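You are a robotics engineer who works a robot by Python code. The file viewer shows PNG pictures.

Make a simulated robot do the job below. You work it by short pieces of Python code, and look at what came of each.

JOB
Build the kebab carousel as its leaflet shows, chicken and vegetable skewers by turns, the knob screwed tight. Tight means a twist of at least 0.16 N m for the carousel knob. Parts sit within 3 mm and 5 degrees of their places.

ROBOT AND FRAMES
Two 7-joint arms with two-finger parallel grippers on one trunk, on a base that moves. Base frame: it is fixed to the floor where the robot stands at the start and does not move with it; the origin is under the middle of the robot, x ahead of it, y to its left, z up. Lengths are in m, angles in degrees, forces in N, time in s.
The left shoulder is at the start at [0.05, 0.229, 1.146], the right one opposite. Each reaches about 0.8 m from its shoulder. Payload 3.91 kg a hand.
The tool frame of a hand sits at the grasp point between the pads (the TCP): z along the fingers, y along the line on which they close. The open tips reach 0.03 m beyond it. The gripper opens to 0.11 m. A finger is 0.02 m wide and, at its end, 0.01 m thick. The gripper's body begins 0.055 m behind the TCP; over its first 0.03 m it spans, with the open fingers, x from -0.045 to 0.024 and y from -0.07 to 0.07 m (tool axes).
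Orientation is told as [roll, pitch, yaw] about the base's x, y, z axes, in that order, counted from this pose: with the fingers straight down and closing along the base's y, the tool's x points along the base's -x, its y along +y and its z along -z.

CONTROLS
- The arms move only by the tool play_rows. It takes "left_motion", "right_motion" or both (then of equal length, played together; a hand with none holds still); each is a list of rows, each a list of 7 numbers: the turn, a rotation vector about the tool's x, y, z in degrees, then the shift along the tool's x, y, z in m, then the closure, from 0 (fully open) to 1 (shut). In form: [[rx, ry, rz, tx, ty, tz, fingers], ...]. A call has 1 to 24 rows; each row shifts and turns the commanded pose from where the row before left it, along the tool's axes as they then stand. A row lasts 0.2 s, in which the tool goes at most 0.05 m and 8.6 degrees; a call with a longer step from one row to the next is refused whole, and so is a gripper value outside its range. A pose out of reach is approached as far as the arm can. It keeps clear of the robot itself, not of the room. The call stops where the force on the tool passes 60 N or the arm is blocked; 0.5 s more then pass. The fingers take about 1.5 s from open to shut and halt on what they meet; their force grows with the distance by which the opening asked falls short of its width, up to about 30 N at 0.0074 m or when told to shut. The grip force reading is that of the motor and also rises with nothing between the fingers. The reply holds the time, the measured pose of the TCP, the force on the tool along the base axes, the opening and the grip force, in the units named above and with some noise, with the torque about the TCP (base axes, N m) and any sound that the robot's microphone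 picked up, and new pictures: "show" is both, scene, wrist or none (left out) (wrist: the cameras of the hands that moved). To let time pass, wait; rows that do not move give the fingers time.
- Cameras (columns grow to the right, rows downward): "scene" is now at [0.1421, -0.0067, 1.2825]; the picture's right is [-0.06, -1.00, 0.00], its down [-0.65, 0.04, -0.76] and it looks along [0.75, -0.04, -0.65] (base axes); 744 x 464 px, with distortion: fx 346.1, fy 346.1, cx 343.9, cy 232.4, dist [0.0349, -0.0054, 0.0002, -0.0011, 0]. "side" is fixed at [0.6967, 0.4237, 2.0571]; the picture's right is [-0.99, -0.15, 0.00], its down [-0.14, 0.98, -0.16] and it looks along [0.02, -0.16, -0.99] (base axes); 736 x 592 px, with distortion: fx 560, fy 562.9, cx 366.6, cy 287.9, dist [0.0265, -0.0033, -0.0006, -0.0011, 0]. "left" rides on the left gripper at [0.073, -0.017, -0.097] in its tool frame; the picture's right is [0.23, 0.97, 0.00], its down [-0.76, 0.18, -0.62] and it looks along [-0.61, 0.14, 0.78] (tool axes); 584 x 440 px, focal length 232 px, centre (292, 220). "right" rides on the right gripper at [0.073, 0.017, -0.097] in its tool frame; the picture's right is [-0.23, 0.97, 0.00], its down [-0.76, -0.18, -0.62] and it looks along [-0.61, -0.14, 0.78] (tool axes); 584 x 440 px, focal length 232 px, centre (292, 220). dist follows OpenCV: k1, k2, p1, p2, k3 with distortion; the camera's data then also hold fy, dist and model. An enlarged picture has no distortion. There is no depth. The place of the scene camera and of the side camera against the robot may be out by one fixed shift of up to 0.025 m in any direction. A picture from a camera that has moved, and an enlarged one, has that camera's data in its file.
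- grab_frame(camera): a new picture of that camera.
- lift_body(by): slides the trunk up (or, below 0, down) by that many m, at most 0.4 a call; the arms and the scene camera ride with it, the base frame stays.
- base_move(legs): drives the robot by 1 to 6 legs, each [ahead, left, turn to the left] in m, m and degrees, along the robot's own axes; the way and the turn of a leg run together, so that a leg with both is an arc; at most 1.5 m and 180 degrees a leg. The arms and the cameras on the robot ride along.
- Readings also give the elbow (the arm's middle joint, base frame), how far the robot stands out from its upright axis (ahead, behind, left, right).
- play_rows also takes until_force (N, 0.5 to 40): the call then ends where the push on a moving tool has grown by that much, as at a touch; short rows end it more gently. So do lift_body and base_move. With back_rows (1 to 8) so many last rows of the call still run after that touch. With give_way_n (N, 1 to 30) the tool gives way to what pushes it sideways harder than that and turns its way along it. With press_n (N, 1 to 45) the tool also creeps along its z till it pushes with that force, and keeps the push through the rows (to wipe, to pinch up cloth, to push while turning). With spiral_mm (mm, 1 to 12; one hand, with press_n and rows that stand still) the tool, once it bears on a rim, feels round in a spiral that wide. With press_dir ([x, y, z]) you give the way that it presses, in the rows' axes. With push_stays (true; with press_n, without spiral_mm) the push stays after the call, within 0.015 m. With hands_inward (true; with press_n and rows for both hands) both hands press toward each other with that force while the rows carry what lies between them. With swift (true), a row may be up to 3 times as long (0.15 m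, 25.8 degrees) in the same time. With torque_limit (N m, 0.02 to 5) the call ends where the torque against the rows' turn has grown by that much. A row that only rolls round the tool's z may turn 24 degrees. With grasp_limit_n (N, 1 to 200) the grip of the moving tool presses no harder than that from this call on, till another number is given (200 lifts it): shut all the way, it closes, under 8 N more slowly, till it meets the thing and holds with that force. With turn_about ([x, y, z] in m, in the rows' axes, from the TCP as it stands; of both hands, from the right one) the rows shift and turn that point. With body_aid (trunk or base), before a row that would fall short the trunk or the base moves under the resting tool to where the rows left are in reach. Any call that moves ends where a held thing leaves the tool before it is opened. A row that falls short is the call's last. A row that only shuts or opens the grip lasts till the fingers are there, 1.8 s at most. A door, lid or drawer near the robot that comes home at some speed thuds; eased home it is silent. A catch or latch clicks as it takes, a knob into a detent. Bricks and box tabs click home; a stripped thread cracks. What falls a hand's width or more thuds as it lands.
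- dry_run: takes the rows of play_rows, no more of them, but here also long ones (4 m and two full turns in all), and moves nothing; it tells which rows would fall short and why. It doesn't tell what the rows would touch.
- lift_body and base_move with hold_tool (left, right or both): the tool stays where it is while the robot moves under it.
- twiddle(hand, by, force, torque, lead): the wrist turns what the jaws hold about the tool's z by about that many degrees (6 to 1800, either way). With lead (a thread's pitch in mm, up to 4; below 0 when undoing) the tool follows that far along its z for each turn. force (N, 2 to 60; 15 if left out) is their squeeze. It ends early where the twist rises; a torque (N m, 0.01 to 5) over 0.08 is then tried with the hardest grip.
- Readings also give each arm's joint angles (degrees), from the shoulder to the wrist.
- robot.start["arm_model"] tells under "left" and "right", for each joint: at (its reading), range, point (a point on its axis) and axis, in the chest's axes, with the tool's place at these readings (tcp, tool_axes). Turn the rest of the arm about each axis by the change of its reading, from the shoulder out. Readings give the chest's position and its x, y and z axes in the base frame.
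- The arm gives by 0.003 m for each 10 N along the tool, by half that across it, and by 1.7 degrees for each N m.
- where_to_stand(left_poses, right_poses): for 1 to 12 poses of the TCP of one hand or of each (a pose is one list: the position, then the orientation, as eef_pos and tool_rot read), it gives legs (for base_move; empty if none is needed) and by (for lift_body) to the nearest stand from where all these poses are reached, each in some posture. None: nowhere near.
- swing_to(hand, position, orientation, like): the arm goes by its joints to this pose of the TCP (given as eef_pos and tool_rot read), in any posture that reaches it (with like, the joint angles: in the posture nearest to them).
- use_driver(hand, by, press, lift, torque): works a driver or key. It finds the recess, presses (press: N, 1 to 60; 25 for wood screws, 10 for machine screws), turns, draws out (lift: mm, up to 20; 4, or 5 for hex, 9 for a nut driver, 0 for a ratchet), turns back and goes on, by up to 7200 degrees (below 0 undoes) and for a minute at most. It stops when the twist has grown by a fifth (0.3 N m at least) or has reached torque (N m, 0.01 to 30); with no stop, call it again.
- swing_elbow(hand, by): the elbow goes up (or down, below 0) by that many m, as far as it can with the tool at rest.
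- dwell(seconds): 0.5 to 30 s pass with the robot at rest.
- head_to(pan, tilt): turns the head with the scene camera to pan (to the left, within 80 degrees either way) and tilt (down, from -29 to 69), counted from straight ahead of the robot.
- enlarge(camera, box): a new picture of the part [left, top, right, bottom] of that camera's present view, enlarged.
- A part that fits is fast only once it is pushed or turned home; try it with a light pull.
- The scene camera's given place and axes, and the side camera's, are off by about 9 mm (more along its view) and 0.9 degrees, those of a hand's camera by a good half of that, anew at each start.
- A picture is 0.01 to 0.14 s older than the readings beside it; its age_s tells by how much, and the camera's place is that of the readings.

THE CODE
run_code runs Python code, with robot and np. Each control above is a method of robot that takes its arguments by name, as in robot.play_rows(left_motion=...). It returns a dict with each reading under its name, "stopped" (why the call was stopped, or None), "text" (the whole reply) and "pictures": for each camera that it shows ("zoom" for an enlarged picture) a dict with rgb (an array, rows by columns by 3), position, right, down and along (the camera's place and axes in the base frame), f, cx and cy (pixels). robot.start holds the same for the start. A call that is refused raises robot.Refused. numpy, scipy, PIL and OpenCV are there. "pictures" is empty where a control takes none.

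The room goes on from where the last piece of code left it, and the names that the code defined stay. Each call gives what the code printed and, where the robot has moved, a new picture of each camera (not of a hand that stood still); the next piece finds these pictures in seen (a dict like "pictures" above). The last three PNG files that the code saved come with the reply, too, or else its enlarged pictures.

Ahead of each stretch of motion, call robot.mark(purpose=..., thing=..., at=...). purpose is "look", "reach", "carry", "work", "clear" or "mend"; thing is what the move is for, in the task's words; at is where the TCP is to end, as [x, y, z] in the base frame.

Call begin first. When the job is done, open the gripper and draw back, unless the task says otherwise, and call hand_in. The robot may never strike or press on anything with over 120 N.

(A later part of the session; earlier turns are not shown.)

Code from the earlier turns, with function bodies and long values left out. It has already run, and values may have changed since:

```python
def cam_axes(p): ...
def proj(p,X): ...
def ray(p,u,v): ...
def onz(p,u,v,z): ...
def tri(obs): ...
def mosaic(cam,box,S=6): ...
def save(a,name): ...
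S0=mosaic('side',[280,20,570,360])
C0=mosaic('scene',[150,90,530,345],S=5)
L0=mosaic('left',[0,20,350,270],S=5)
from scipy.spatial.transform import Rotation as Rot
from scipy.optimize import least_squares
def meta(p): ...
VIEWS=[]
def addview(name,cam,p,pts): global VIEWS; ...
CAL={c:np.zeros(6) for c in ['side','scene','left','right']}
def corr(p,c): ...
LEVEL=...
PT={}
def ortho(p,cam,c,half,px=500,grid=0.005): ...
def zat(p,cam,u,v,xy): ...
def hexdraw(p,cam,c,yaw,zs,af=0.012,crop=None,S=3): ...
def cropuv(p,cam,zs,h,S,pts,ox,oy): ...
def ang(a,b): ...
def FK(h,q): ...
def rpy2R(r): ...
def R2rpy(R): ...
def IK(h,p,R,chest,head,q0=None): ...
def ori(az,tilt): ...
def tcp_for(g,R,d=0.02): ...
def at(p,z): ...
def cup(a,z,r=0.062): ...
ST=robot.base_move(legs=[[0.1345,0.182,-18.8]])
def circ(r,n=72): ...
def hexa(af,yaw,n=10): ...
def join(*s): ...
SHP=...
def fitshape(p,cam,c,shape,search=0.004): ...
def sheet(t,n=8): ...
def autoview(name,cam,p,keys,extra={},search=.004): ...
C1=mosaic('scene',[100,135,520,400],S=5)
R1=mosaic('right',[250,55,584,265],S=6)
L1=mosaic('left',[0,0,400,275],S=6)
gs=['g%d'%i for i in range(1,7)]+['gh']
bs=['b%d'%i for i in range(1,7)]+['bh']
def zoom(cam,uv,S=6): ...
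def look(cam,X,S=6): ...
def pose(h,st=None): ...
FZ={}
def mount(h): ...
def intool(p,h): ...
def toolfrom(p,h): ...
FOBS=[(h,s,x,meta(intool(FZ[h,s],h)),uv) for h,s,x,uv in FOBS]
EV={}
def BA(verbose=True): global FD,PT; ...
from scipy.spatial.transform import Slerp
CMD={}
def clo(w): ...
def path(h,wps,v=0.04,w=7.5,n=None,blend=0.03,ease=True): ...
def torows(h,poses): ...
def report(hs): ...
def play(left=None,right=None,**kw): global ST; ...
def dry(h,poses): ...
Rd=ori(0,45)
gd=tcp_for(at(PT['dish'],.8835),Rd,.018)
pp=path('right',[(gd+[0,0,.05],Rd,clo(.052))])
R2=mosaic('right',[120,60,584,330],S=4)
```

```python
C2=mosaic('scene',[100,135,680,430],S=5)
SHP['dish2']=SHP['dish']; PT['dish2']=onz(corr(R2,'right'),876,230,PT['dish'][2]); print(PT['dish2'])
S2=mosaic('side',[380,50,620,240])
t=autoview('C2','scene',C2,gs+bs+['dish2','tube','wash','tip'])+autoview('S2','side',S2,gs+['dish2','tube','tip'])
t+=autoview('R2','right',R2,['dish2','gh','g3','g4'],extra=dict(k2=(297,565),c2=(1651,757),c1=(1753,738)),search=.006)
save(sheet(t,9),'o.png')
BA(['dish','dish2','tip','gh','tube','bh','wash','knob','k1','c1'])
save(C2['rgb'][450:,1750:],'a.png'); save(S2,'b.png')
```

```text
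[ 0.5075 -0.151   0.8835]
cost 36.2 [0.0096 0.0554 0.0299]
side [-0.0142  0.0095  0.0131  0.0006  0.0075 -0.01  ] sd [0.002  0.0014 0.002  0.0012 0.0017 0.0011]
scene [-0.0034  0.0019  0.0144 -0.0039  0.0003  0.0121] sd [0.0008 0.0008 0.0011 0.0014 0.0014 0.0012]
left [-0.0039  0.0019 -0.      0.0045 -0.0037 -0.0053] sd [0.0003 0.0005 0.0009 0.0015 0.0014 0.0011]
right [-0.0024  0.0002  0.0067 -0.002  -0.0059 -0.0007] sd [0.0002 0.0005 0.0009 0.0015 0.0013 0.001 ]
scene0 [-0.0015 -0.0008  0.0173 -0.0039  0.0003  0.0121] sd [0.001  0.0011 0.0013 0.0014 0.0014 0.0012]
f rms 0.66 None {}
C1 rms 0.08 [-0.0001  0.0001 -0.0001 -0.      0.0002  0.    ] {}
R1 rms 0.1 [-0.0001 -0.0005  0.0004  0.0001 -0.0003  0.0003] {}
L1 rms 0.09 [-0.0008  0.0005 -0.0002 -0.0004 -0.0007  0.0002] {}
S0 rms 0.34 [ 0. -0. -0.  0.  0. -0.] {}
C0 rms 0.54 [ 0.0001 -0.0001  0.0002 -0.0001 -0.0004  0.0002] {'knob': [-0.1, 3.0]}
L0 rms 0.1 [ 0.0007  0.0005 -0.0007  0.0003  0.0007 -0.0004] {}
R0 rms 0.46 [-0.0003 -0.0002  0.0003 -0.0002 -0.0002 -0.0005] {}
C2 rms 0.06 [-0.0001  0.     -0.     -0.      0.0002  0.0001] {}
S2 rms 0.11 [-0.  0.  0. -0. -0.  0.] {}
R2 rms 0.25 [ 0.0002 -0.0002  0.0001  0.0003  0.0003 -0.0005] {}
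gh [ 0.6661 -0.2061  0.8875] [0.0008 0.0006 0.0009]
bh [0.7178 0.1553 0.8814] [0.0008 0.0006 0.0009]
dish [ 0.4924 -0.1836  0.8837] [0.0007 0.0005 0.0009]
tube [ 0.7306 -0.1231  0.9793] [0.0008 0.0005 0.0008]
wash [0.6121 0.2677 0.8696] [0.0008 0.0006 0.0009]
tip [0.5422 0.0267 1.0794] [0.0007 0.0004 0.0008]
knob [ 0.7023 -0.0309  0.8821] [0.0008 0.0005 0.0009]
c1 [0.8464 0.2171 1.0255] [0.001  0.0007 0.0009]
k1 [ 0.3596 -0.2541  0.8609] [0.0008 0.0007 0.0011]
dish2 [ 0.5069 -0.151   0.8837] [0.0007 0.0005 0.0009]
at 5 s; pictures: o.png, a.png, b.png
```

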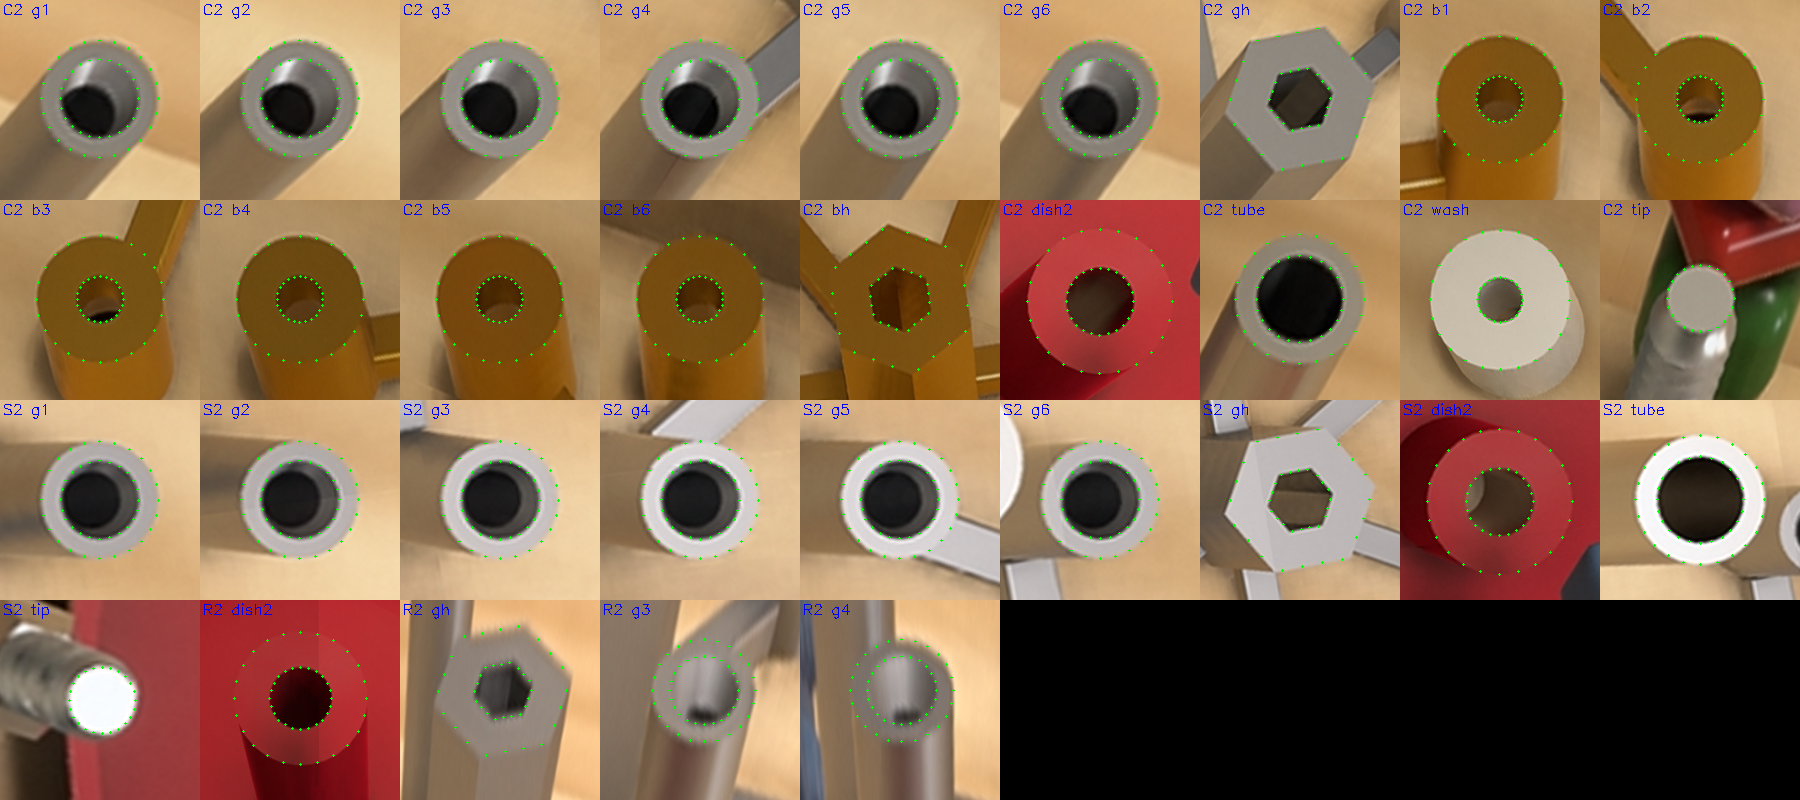

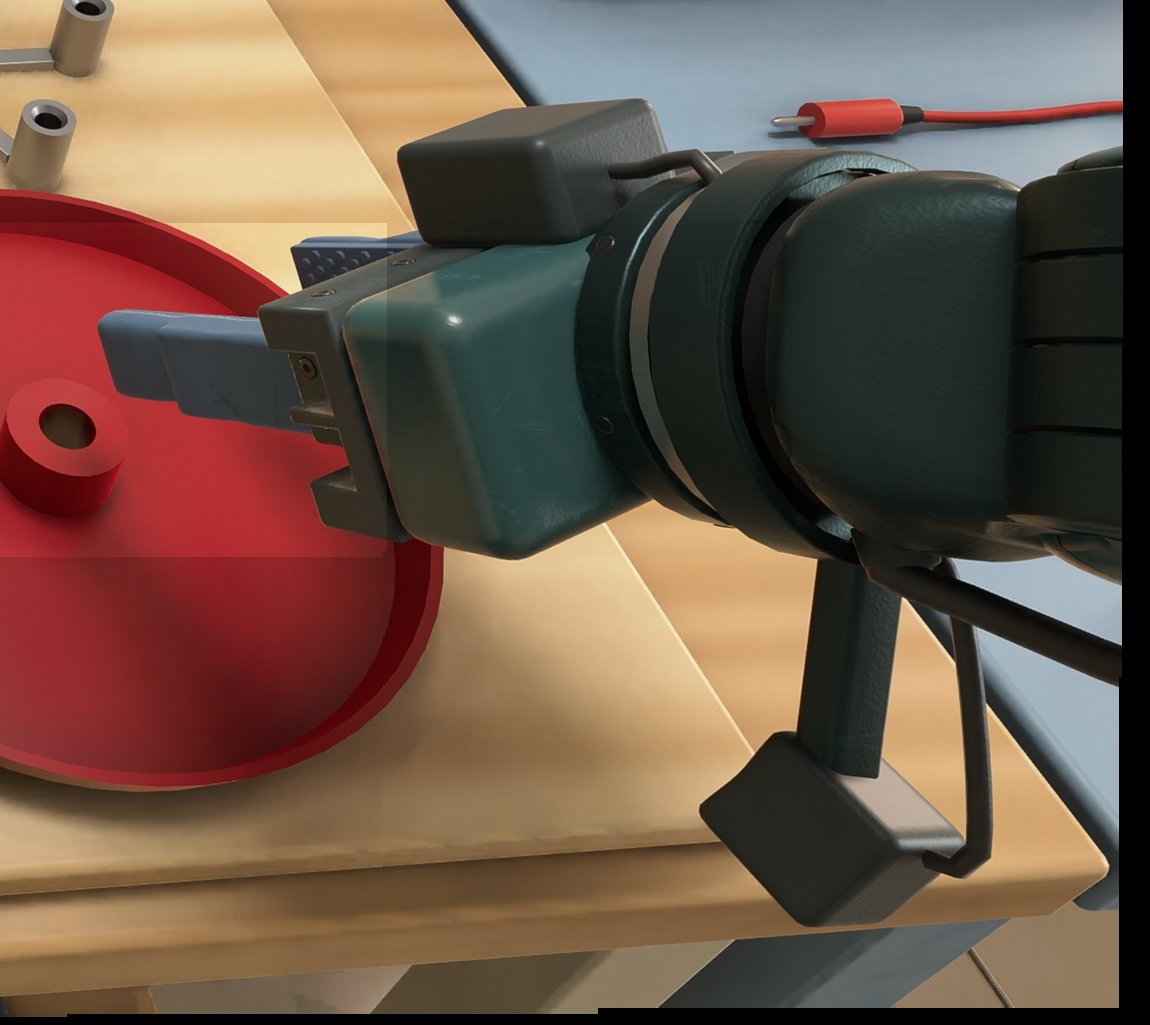

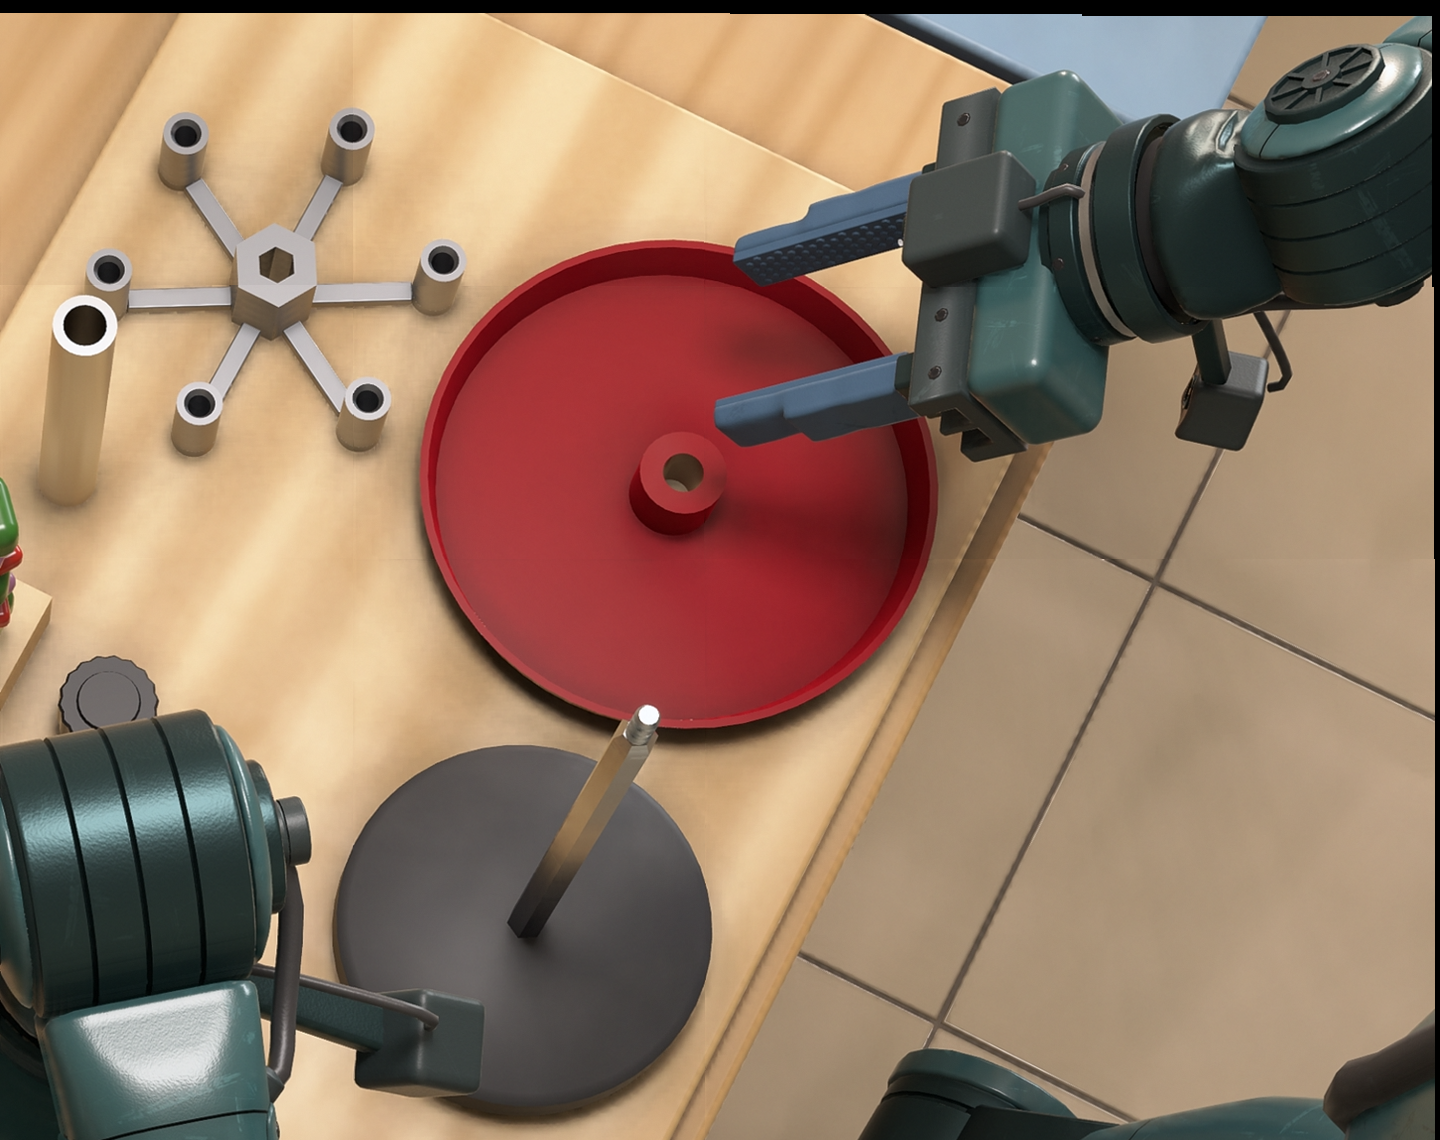

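```python
P,R=toolfrom(corr(R2,EV['R2']),'right'); print(P-CMD['right'][0]); CMD['right'][0]=P
gd=tcp_for(at(PT['dish2'],.8835),Rd,.018)
robot.mark(purpose='reach',thing='red dish',at=gd.tolist())
pp=path('right',[(gd+[0,0,.04],None,None),(gd,None,None)],v=.02,blend=.02)
pp.append((gd,Rd,1.0))
play(right=pp)
def held(h,c,shape,search=.004,S=4):
    z=look(h,c,S); q=dict(z); P,R=CMD[h][:2]; m,A=mount(h)
    q['position']=P+R@m; q['right'],q['down'],q['along']=A@R.T
    return q
z=look('side',PT['dish2']); a=fitshape(z,'side',PT['dish2'],SHP['dish']); print(a[0]); save(z,'a.png')
z=look('right',PT['dish2'],3); save(z,'b.png'); print(toolfrom(z,'right')[0]-gd)
```

```text
[-0.0015  0.0007 -0.002 ]
t 7.1 stopped: None ["right joints allow a turn about the tool's z of: [360.0, -80.0]"]
right [ 0.4955 -0.1508  0.8985] [0.1, -44.9, 0.1] err [0.0014 0.0002 0.0023] [0.07 0.1  0.17] F [0.0, 0.3, 0.0] T [0.03, -0.02, 0.03] w 0.0301 30.2 q [71.4, 66.1, -97.8, 136.6, -156.6, 57.2, -108.6] chest [0.1651, 0.1566, 1.1448]
[ 0.5068 -0.1515  0.8837]
[ 0.0015 -0.0002  0.0008]
at 7 s; pictures: scene, right, side, a.png, b.png
```

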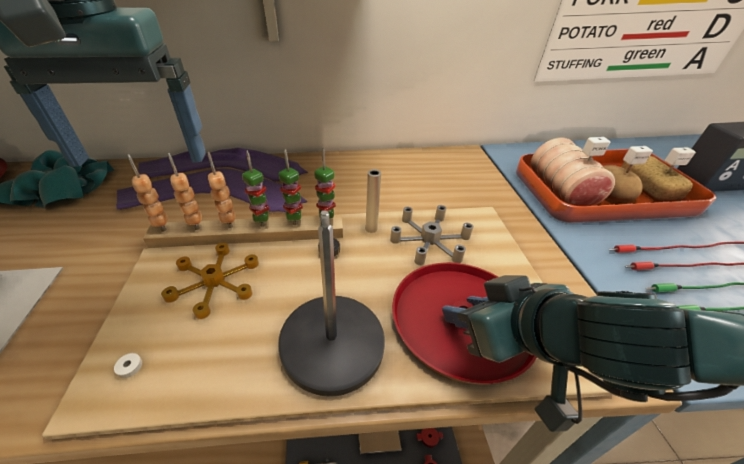

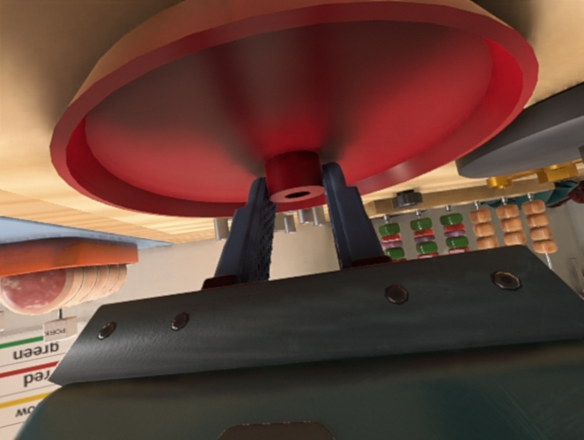

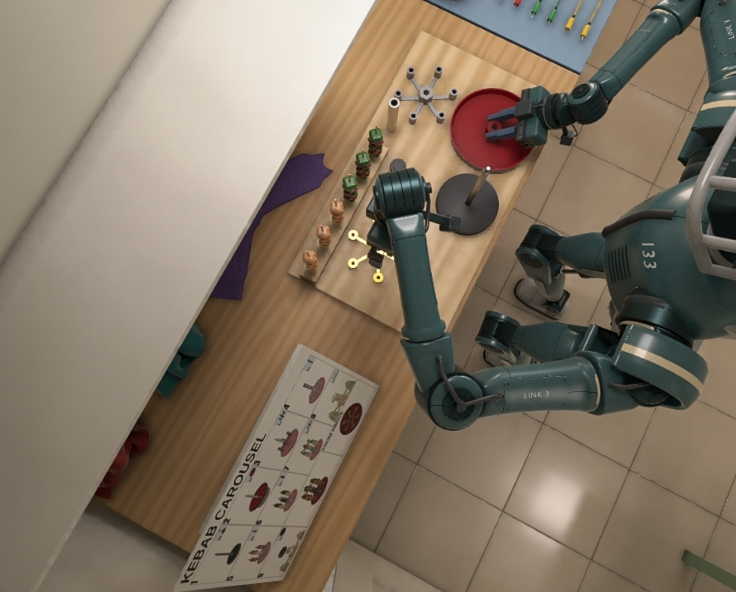

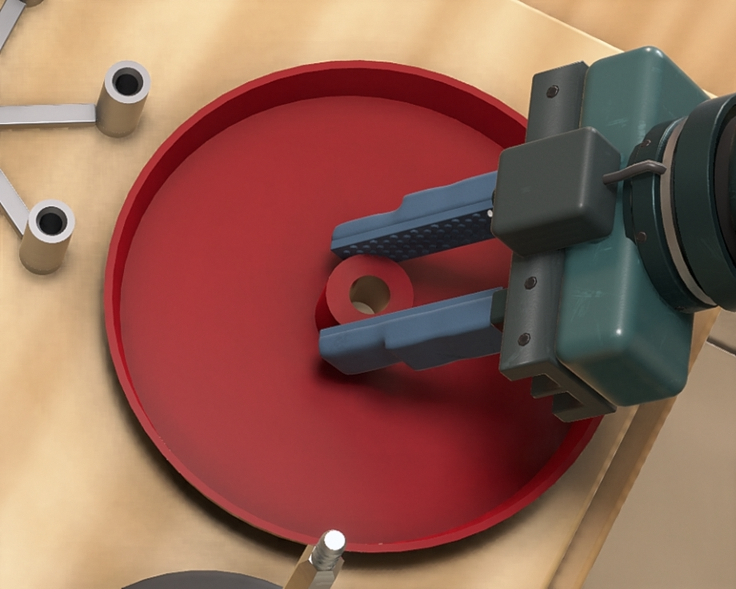

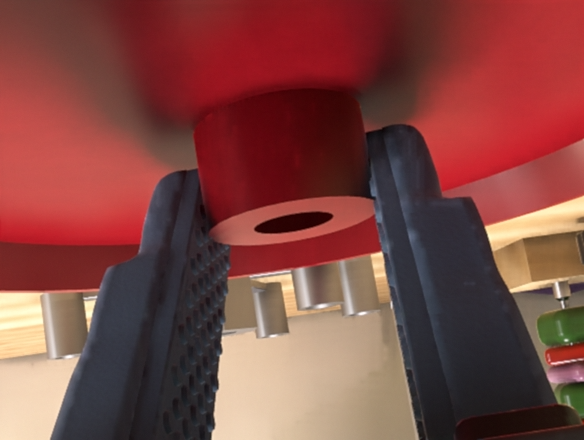

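```python
CMD['right'][0]=CMD['right'][0]+[.0013,-.0003,.0014]
SH=PT['tip'].copy(); ZB=.861
off=Rd.T@(np.array([.5068,-.1515,.8837])-CMD['right'][0]); print(off)
Rd2=ori(20,45); tgt=at(SH,SH[2]+.008+.023)-Rd2@off
robot.mark(purpose='carry',thing='red dish',at=tgt.tolist())
p0=CMD['right'][0]
pp=path('right',[(p0+[0,0,.04],None,None),(at(p0+[.015,.02,0],tgt[2]+.014),ori(10,45),None),(tgt+[-.004,-.02,.008],Rd2,None),(tgt,Rd2,None)],v=.035,blend=.05)
dry('right',pp)
play(right=pp)
def tri_shape(c,shape,views,search=.004):
    o=[fitshape(p,cam,c,shape,search) for p,cam in views]
    X,e=tri([(corr(p,cam),*a[1]) for a,(p,cam) in zip(o,views)])
    return X,e,[a[2] for a in o],[a[0] for a in o]
hub=tgt+Rd2@off
zs=mosaic('side',[430,105,560,230]); zc=mosaic('scene',[180,110,480,330],S=4); zr=look('right',hub,3)
X,e,t,each=tri_shape(hub,SHP['dish'],[(zs,'side'),(zc,'scene'),(zr,'right')]); print('hub',X-hub,e,np.array(each)-hub)
X,e,t2,each=tri_shape(hub-[0,0,.007],join(circ(.0955,200),circ(.0925,200)),[(zs,'side'),(zc,'scene')]); print('rim',X-hub,e,np.array(each)-hub)
save(sheet(t+t2),'o.png'); save(zc,'a.png')
```

```text
[ 0.0018 -0.0002  0.0179]
13 every row is in reach
t 10.1 stopped: None ["right joints allow a turn about the tool's z of: [310.0, -60.0]"]
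right [0.5316 0.0223 1.1226] [0.2, -45.1, 19.8] err [ 0.0001 -0.0007 -0.0017] [ 0.17 -0.05 -0.06] F [0.2, 0.8, -2.8] T [-0.01, 0.03, 0.0] w 0.0294 30.0 q [105.2, 34.9, -80.0, 129.8, -107.4, 72.7, -117.5] chest [0.1654, 0.1566, 1.1447]
hub [ 0.0003  0.0014 -0.0005] [0.0008, 0.0023, 0.0019] [[-0.0002  0.001   0.    ]
 [-0.0021  0.0042  0.    ]
 [ 0.0017 -0.      0.    ]]
rim [-0.0004  0.0009 -0.0079] [0.0001, 0.0001] [[-0.0002  0.0014 -0.007 ]
 [-0.0016  0.0011 -0.007 ]]
at 10 s; pictures: scene, right, side, o.png, a.png
```

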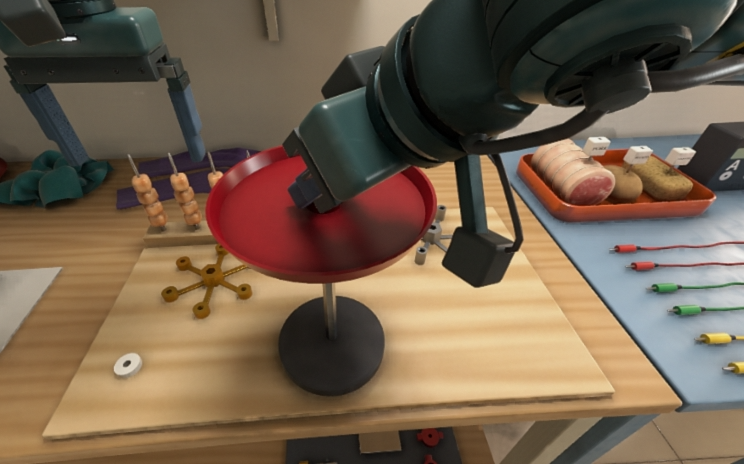

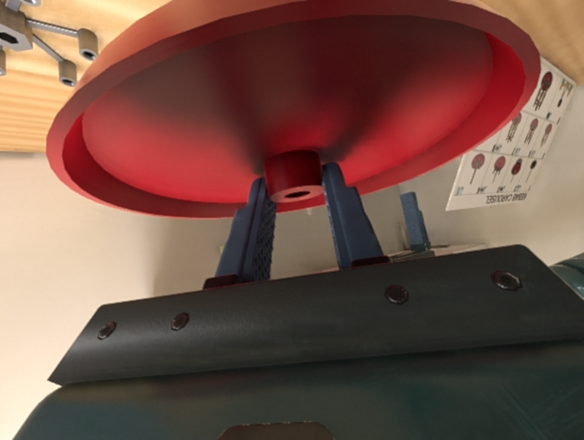

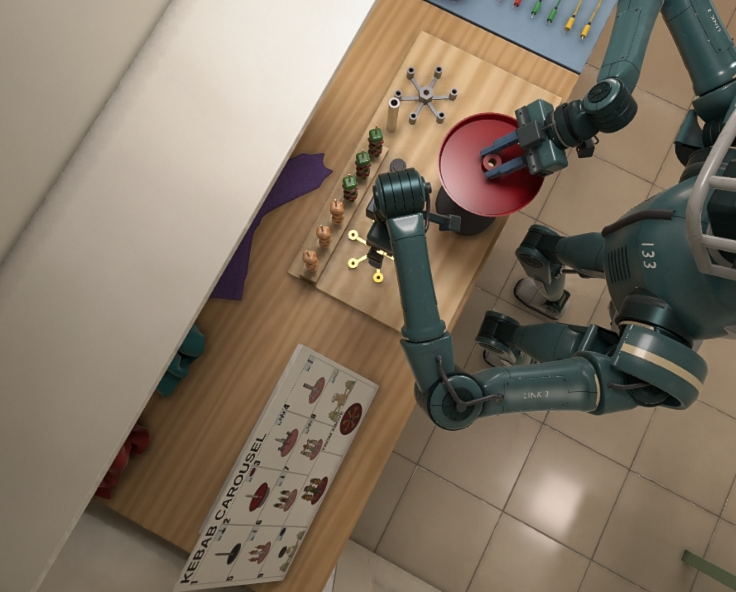

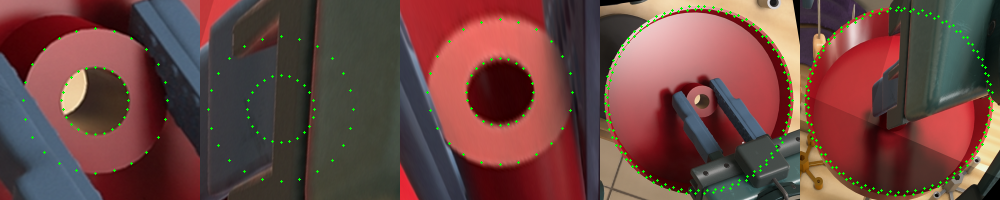

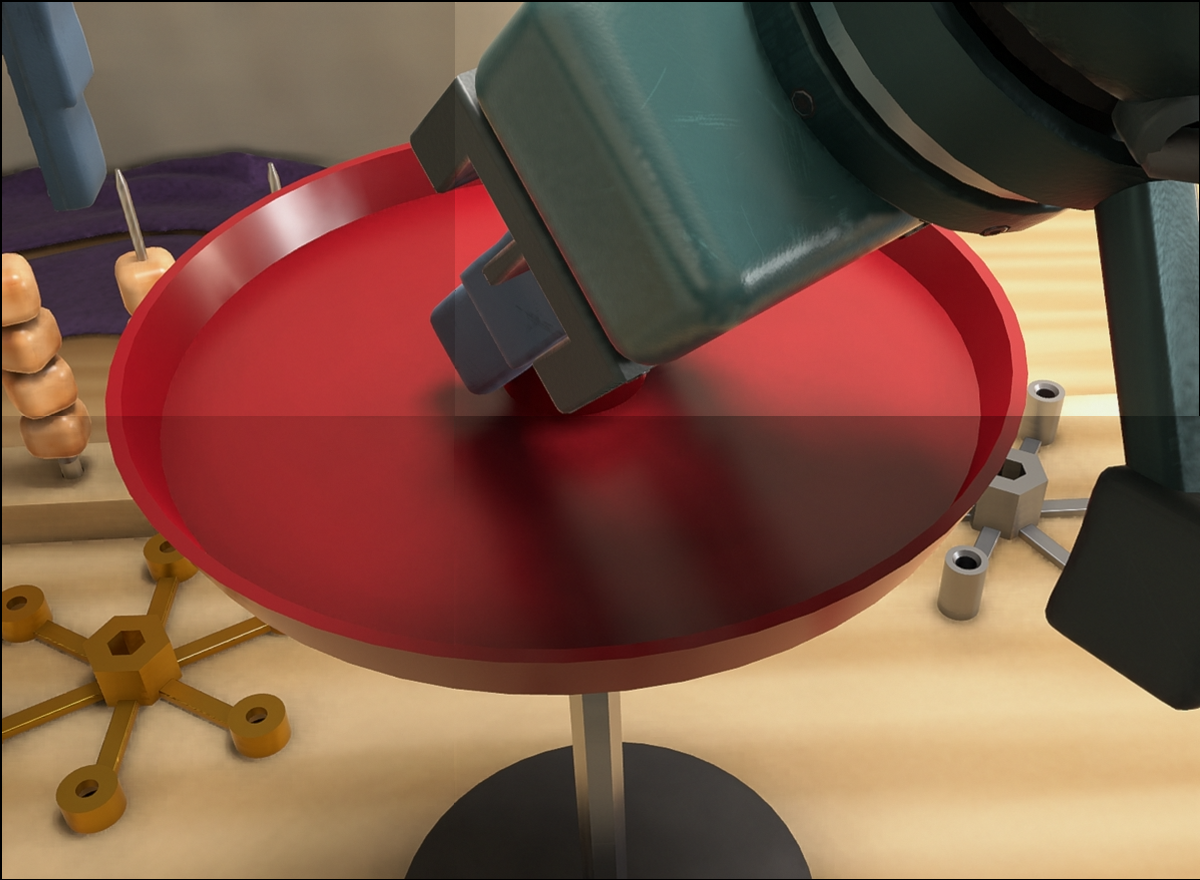

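```python
p0=CMD['right'][0]+[.0003,-.0005,0]; end=at(p0,p0[2]-(hub[2]-.8975))
robot.mark(purpose='carry',thing='red dish',at=end.tolist())
zz=np.r_[p0[2]-.005*np.arange(1,8),np.linspace(p0[2]-.05,end[2]+.009,11),end[2]+.006,end[2]+.004,end[2]+.002,end[2]]
play(right=[(at(p0,z),Rd2,1.0) for z in zz],until_force=7)
hub=pose('right')[0]+Rd2@off; print(hub)
save(look('right',hub,2),'a.png'); save(look('side',hub),'b.png')
```

```text
t 19.9 stopped: stopped in row 22 (right hand): the force on the tool changed by as much as was asked; the commanded pose now lies on the row's line, as far along as the tool got ["right joints allow a turn about the tool's z of: [340.0, -120.0]", "stopped in row 22 (right hand): the force on the tool changed by as much as was asked; the commanded pose now lies on the row's line, as far along as the tool got"]
right [0.5318 0.0216 0.9157] [0.1, -45.2, 19.9] err [ 0.     -0.0009  0.0043] [ 0.13 -0.16 -0.03] F [0.1, 1.4, 1.3] T [0.01, -0.17, 0.05] w 0.0293 30.1 q [80.3, 35.1, -101.0, 131.4, -150.1, 63.4, -107.5] chest [0.163, 0.1575, 1.1384]
[0.5426 0.0253 0.9018]
at 20 s; pictures: scene, right, side, a.png, b.png
```

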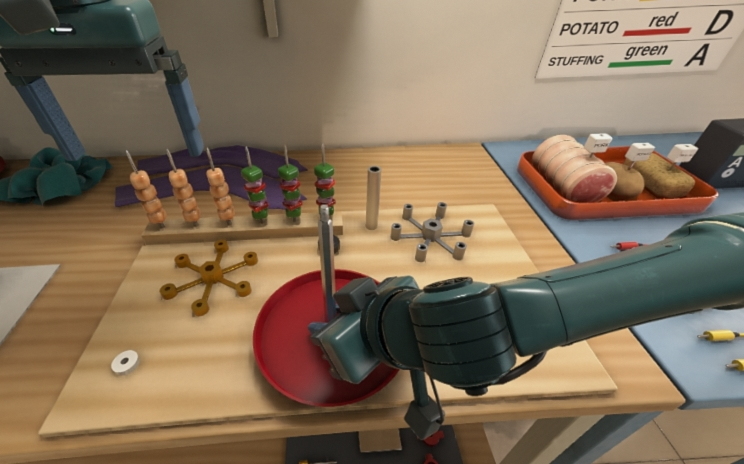

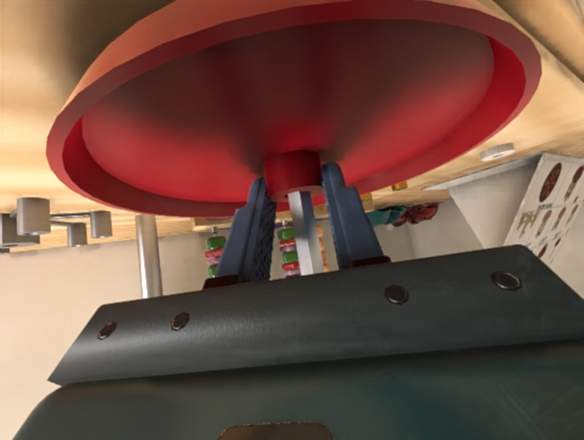

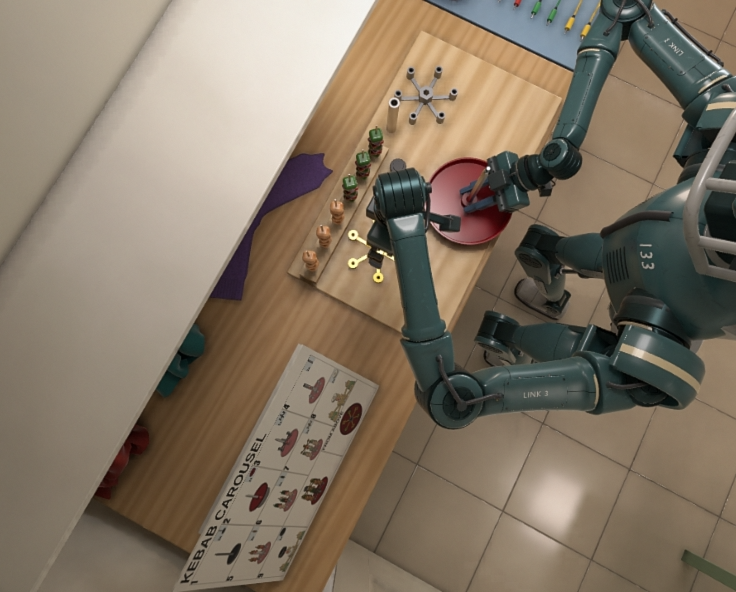

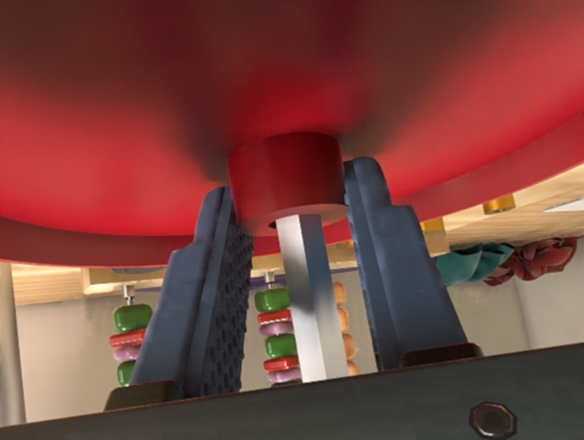

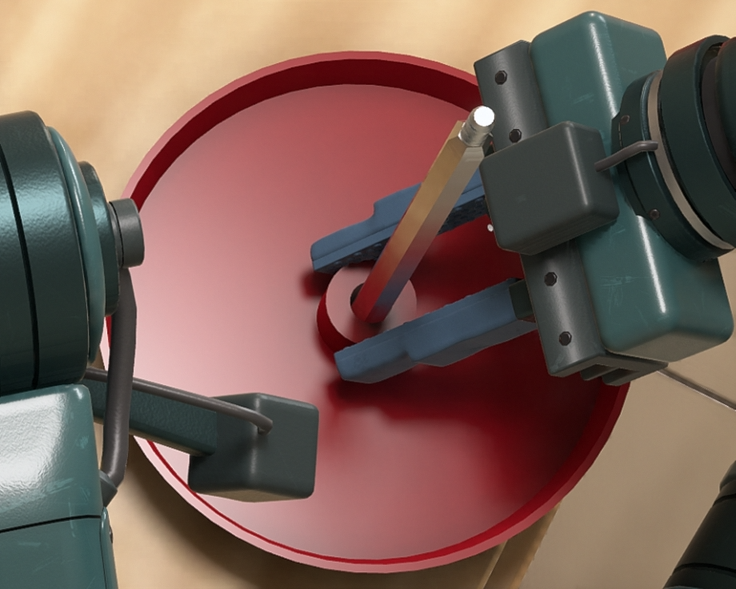

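```python
CMD['right'][0]=at(p0,.9152); CMD['right'][1]=Rd2
p0=CMD['right'][0]
Rg=ori(-19.1,45); gg=tcp_for(at(PT['gh'],.886),Rg,.017)
robot.mark(purpose='clear',thing='red dish',at=p0.tolist())
play(right=[(p0,Rd2,clo(.048))])
robot.mark(purpose='reach',thing='grey lower spider',at=gg.tolist())
b=p0-.075*Rd2[:,2]
pp=path('right',[(b,None,None),(b+[.025,-.10,.01],ori(8,45),None),(gg+[-.012,.004,.045],Rg,None)],v=.035,blend=.025)
play(right=pp)
zs=mosaic('side',[380,50,540,240]); zr=look('right',PT['gh'],2)
X,e,t,each=tri_shape(PT['gh'],SHP['gh'],[(zs,'side'),(zr,'right')]); print('gh',X-PT['gh'],e,np.array(each)-PT['gh'])
zc=mosaic('scene',[100,135,440,410],S=5)
X,e,t2,each=tri_shape(SH,SHP['tip'],[(zs,'side'),(zc,'scene')]); print('tip',X-SH,e,np.array(each)-SH)
X,e,t3,each=tri_shape(at(SH,.901),SHP['dish'],[(zs,'side'),(zc,'scene')]); print('dish',X,e,np.array(each))
save(sheet(t+t2+t3),'o.png')
```

```text
t 20.8 stopped: None ['left_mean force: [0.27, 0.1, 0.16]', 'right_mean force: [0.21, 0.34, -0.05]', "right joints allow a turn about the tool's z of: [340.0, -120.0]"]
right [0.5314 0.0211 0.9138] [-0.3, -44.9, 20.3] err [-0.0004 -0.0014 -0.0014] [-0.23  0.02  0.09] F [0.5, -0.9, 0.1] T [-0.01, 0.0, 0.0] w 0.0485 0.1 q [80.5, 34.9, -101.1, 131.5, -149.8, 63.9, -107.6] chest [0.163, 0.1575, 1.1385]
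t 23.5 stopped: None ["right joints allow a turn about the tool's z of: [310.0, -100.0]"]
right [ 0.6422 -0.1993  0.9421] [0.2, -44.8, -19.2] err [-0.0005 -0.0011 -0.0009] [0.2  0.14 0.04] F [0.0, 0.8, -0.3] T [0.0, 0.0, 0.02] w 0.0485 0.0 q [85.1, 45.5, -96.6, 107.5, -140.2, 64.9, -103.7] chest [0.1641, 0.1568, 1.146]
gh [-0.0001 -0.0006  0.0005] [0.0007, 0.0007] [[-0.      0.      0.    ]
 [ 0.0012 -0.0019  0.    ]]
tip [-0.     -0.0001  0.0001] [0.0001, 0.0001] [[-0.0001 -0.0002  0.    ]
 [ 0.     -0.0001  0.    ]]
dish [0.5423 0.0257 0.9015] [0.0001, 0.0001] [[0.5422 0.0257 0.901 ]
 [0.5426 0.0256 0.901 ]]
at 24 s; pictures: scene, right, side, o.png
```

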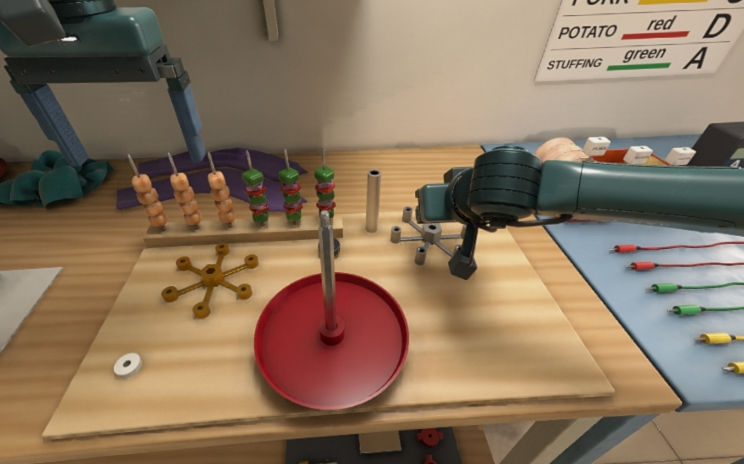

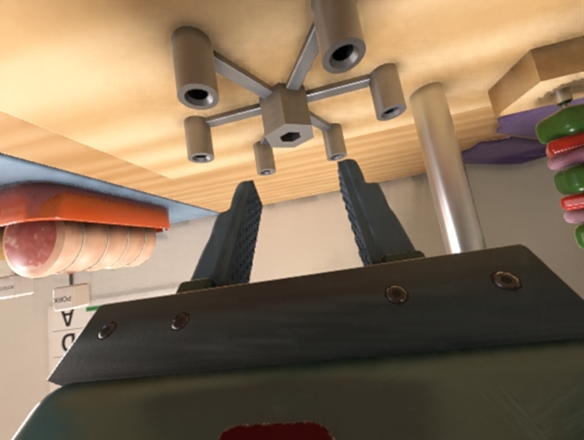

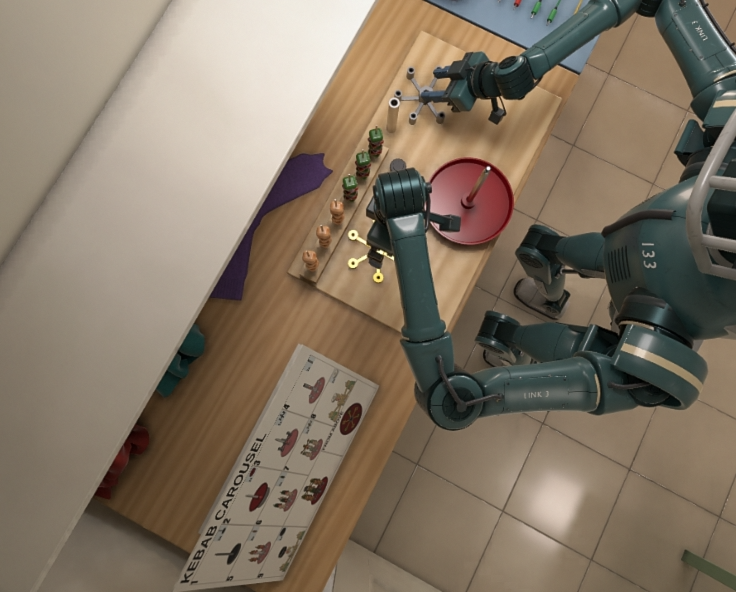

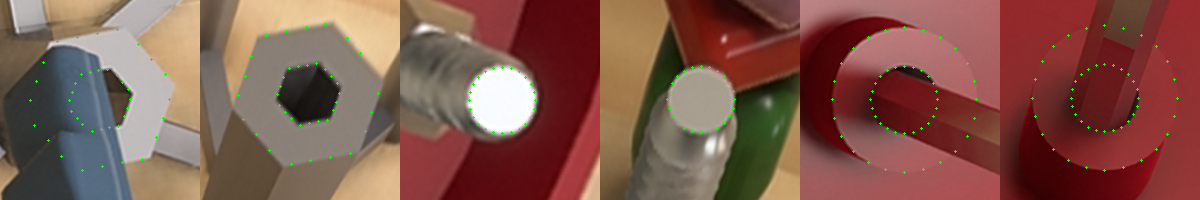

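```python
def resect(p,cam,keys,search=.004,extra=[]):
    o=[fitshape(p,cam,PT[k],SHP[k],search) for k in keys]
    X=[PT[k] for k in keys]+[a for a,b in extra]; U=np.array([a[1] for a in o]+[b for a,b in extra])
    f=lambda e:np.r_[(proj(corr(corr(p,e),cam),X)-U).ravel()/.6,e/np.array([.001]*3+[.0015]*3)]
    s=least_squares(f,np.zeros(6),x_scale=.001,loss='soft_l1',f_scale=2)
    print(' resect',cam,s.x,'rms',round(np.sqrt(np.mean(s.fun[:-6]**2))*.6,2))
    return corr(p,s.x)
zr=resect(mosaic('right',[170,30,420,180],S=4),'right',gs)
P,R=toolfrom(zr,'right'); d=P-CMD['right'][0]; print(d,R2rpy(R))
assert np.linalg.norm(d)<.003
CMD['right'][0]=CMD['right'][0]+d*.6
pp=path('right',[(gg+[0,0,.015],None,None),(gg,None,None)],v=.015); pp.append((gg,Rg,1.0))
play(right=pp)
zs=look('side',PT['gh'])
for k in ['g1','g4','g5','g6','gh']: print(k,fitshape(zs,'side',PT[k],SHP[k])[0]-PT[k])
save(zs,'a.png'); save(look('right',PT['gh'],2),'b.png')
```

```text
resect right [ 0.0008 -0.0012 -0.0006 -0.0012  0.0007 -0.0002] rms 0.16
[-0.0011  0.0003 -0.0012] [  0.1791 -44.8588 -19.159 ]
t 25.5 stopped: None ["right joints allow a turn about the tool's z of: [310.0, -100.0]"]
right [ 0.655  -0.2042  0.8975] [0.0, -44.8, -19.1] err [ 0.0003 -0.002  -0.0005] [ 0.07  0.19 -0.  ] F [1.0, -0.3, 1.0] T [0.03, 0.05, -0.01] w 0.0286 29.8 q [80.3, 43.1, -98.1, 101.9, -145.2, 60.3, -102.1] chest [0.164, 0.1568, 1.146]
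g1 [-0.0001 -0.0005  0.    ]
g4 [-0.0005 -0.0013  0.    ]
g5 [-0.0003 -0.0006  0.    ]
g6 [-0.0002 -0.0005  0.    ]
gh [-0.0002 -0.0007  0.    ]
at 26 s; pictures: scene, right, side, a.png, b.png
```

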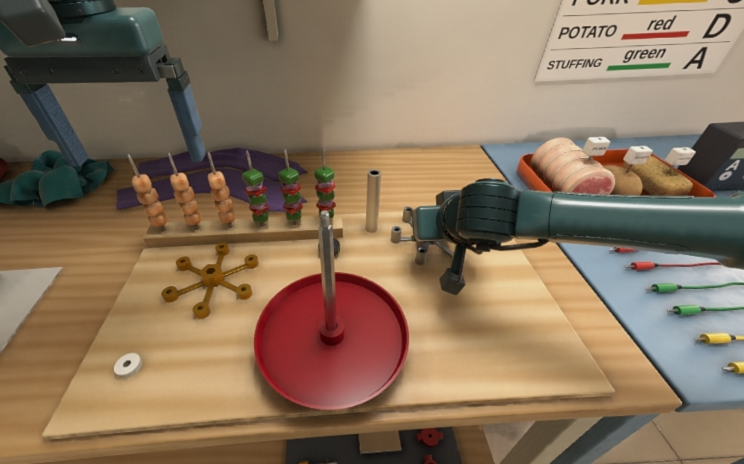

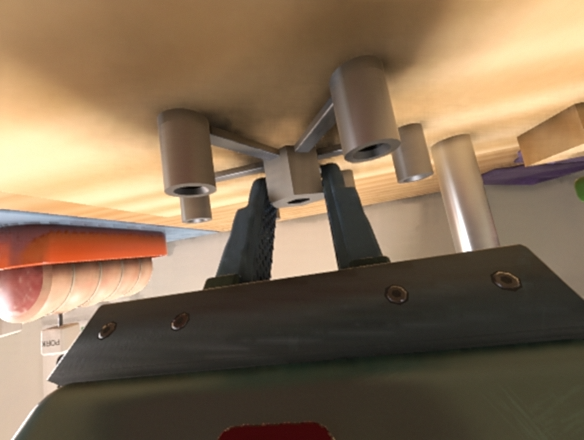

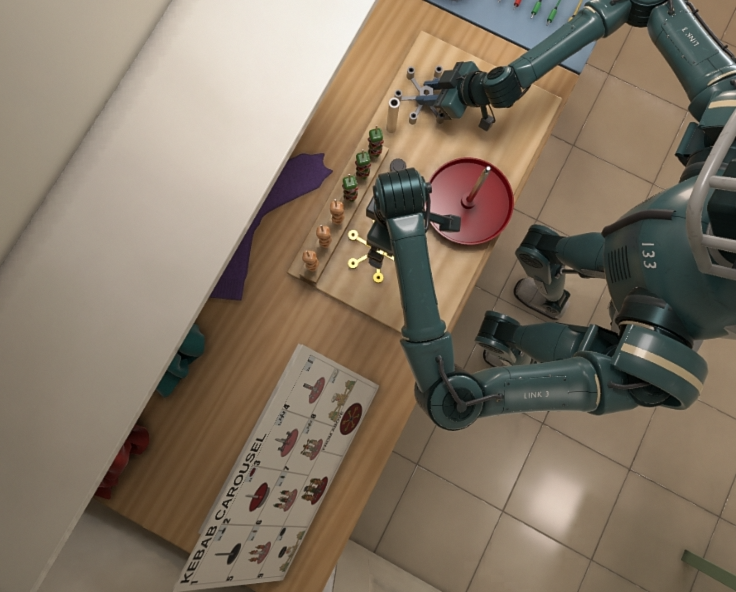

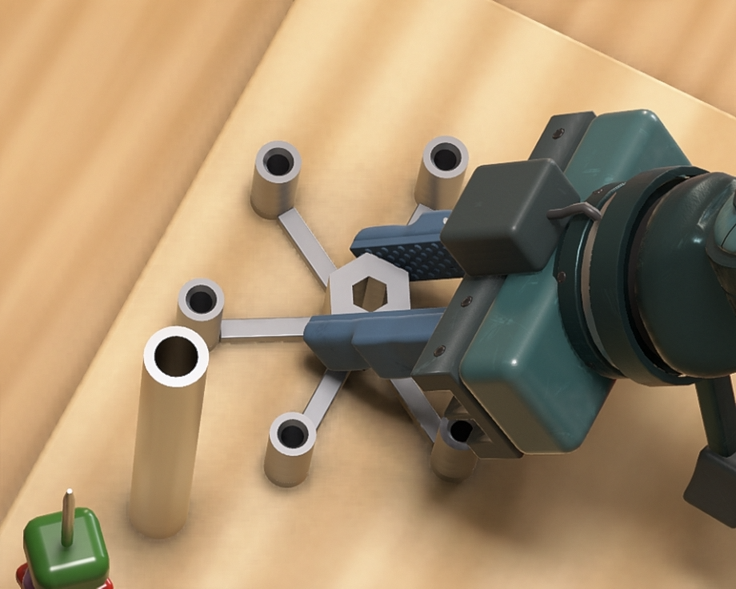

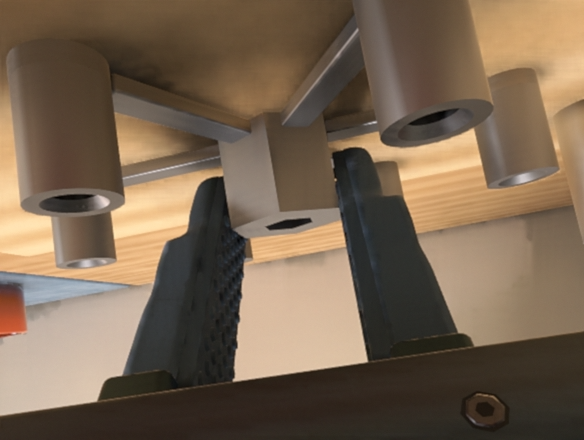

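```python
off=Rg.T@(PT['gh']+[-.0002,-.0006,0]-gg)
Rg2=ori(11.5,45); tgt=at(SH,SH[2]+.006+.026)-Rg2@off
robot.mark(purpose='carry',thing='grey lower spider',at=tgt.tolist())
pp=path('right',[(gg+[-.003,0,.05],None,None),(at(gg+[-.05,.07,0],tgt[2]+.008),ori(-5,45),None),(tgt+[.008,-.02,.008],Rg2,None),(tgt,Rg2,None)],v=.035,blend=.06)
play(right=pp)
hub=tgt+Rg2@off
zs=mosaic('side',[430,105,560,230]); zc=mosaic('scene',[100,110,480,390],S=5)
zc=resect(zc,'scene',['b2','b3','b4','b5','bh','wash'])
T=[];Q={}
for a in [41.5,101.5,161.5,221.5,281.5,341.5]:
    c=cup(a,hub[2]); X,e,t,each=tri_shape(c,SHP['g1'],[(zs,'side'),(zc,'scene')]); print(a,X-c,e,(np.array(each)-c)[:,:2].ravel()); T+=t
a=fitshape(zs,'side',hub,join(hexa(.0127,41.5),hexa(.0288,41.5))); print(a[0]-hub); T.append(a[2])
save(sheet(T,7),'o.png')
t=[hexdraw(corr(p,EV[n]),c,PT['tip'],11.5,zs_,crop=h,S=S) for p,n,c,h,S,zs_ in [(L0,'L0','left',75,4,[1.06,1.055,1.05]),(C1,'C1','scene',50,6,[1.06,1.055,1.05]),(S0,'S0','side',30,10,[1.06,1.055,1.05])]]
save(np.hstack(t),'a.png')
```

```text
t 28.8 stopped: None ["right joints allow a turn about the tool's z of: [300.0, -70.0]"]
right [0.5309 0.0227 1.1215] [0.0, -44.9, 11.7] err [ 0.0006 -0.0022 -0.0004] [-0.02  0.1   0.2 ] F [0.2, -0.1, -0.1] T [0.03, 0.01, -0.02] w 0.0286 30.9 q [106.7, 31.3, -81.2, 130.2, -110.5, 79.0, -106.9] chest [0.1636, 0.1573, 1.1465]
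 resect scene [-0.0001  0.0001  0.0001 -0.0002  0.      0.0002] rms 0.05
41.5 [ 0.0007 -0.0007  0.0001] [0.0, 0.0] [ 0.0007 -0.0008  0.0009 -0.0007]
101.5 [ 0.0006 -0.0009  0.    ] [0.0, 0.0] [ 0.0006 -0.0009  0.0007 -0.0009]
161.5 [ 0.0008 -0.001  -0.    ] [0.0, 0.0] [ 0.0008 -0.001   0.0008 -0.001 ]
221.5 [0.0005 0.0009 0.    ] [0.0015, 0.0015] [ 0.0008  0.0025  0.0011 -0.0009]
281.5 [0.0014 0.0002 0.0011] [0.0005, 0.0005] [ 0.001  -0.0009  0.0027 -0.    ]
341.5 [ 0.0003 -0.004  -0.0029] [0.0017, 0.0017] [ 0.0009 -0.0008 -0.0038 -0.0041]
[ 0.0009 -0.0009  0.    ]
at 29 s; pictures: scene, right, side, o.png, a.png
```

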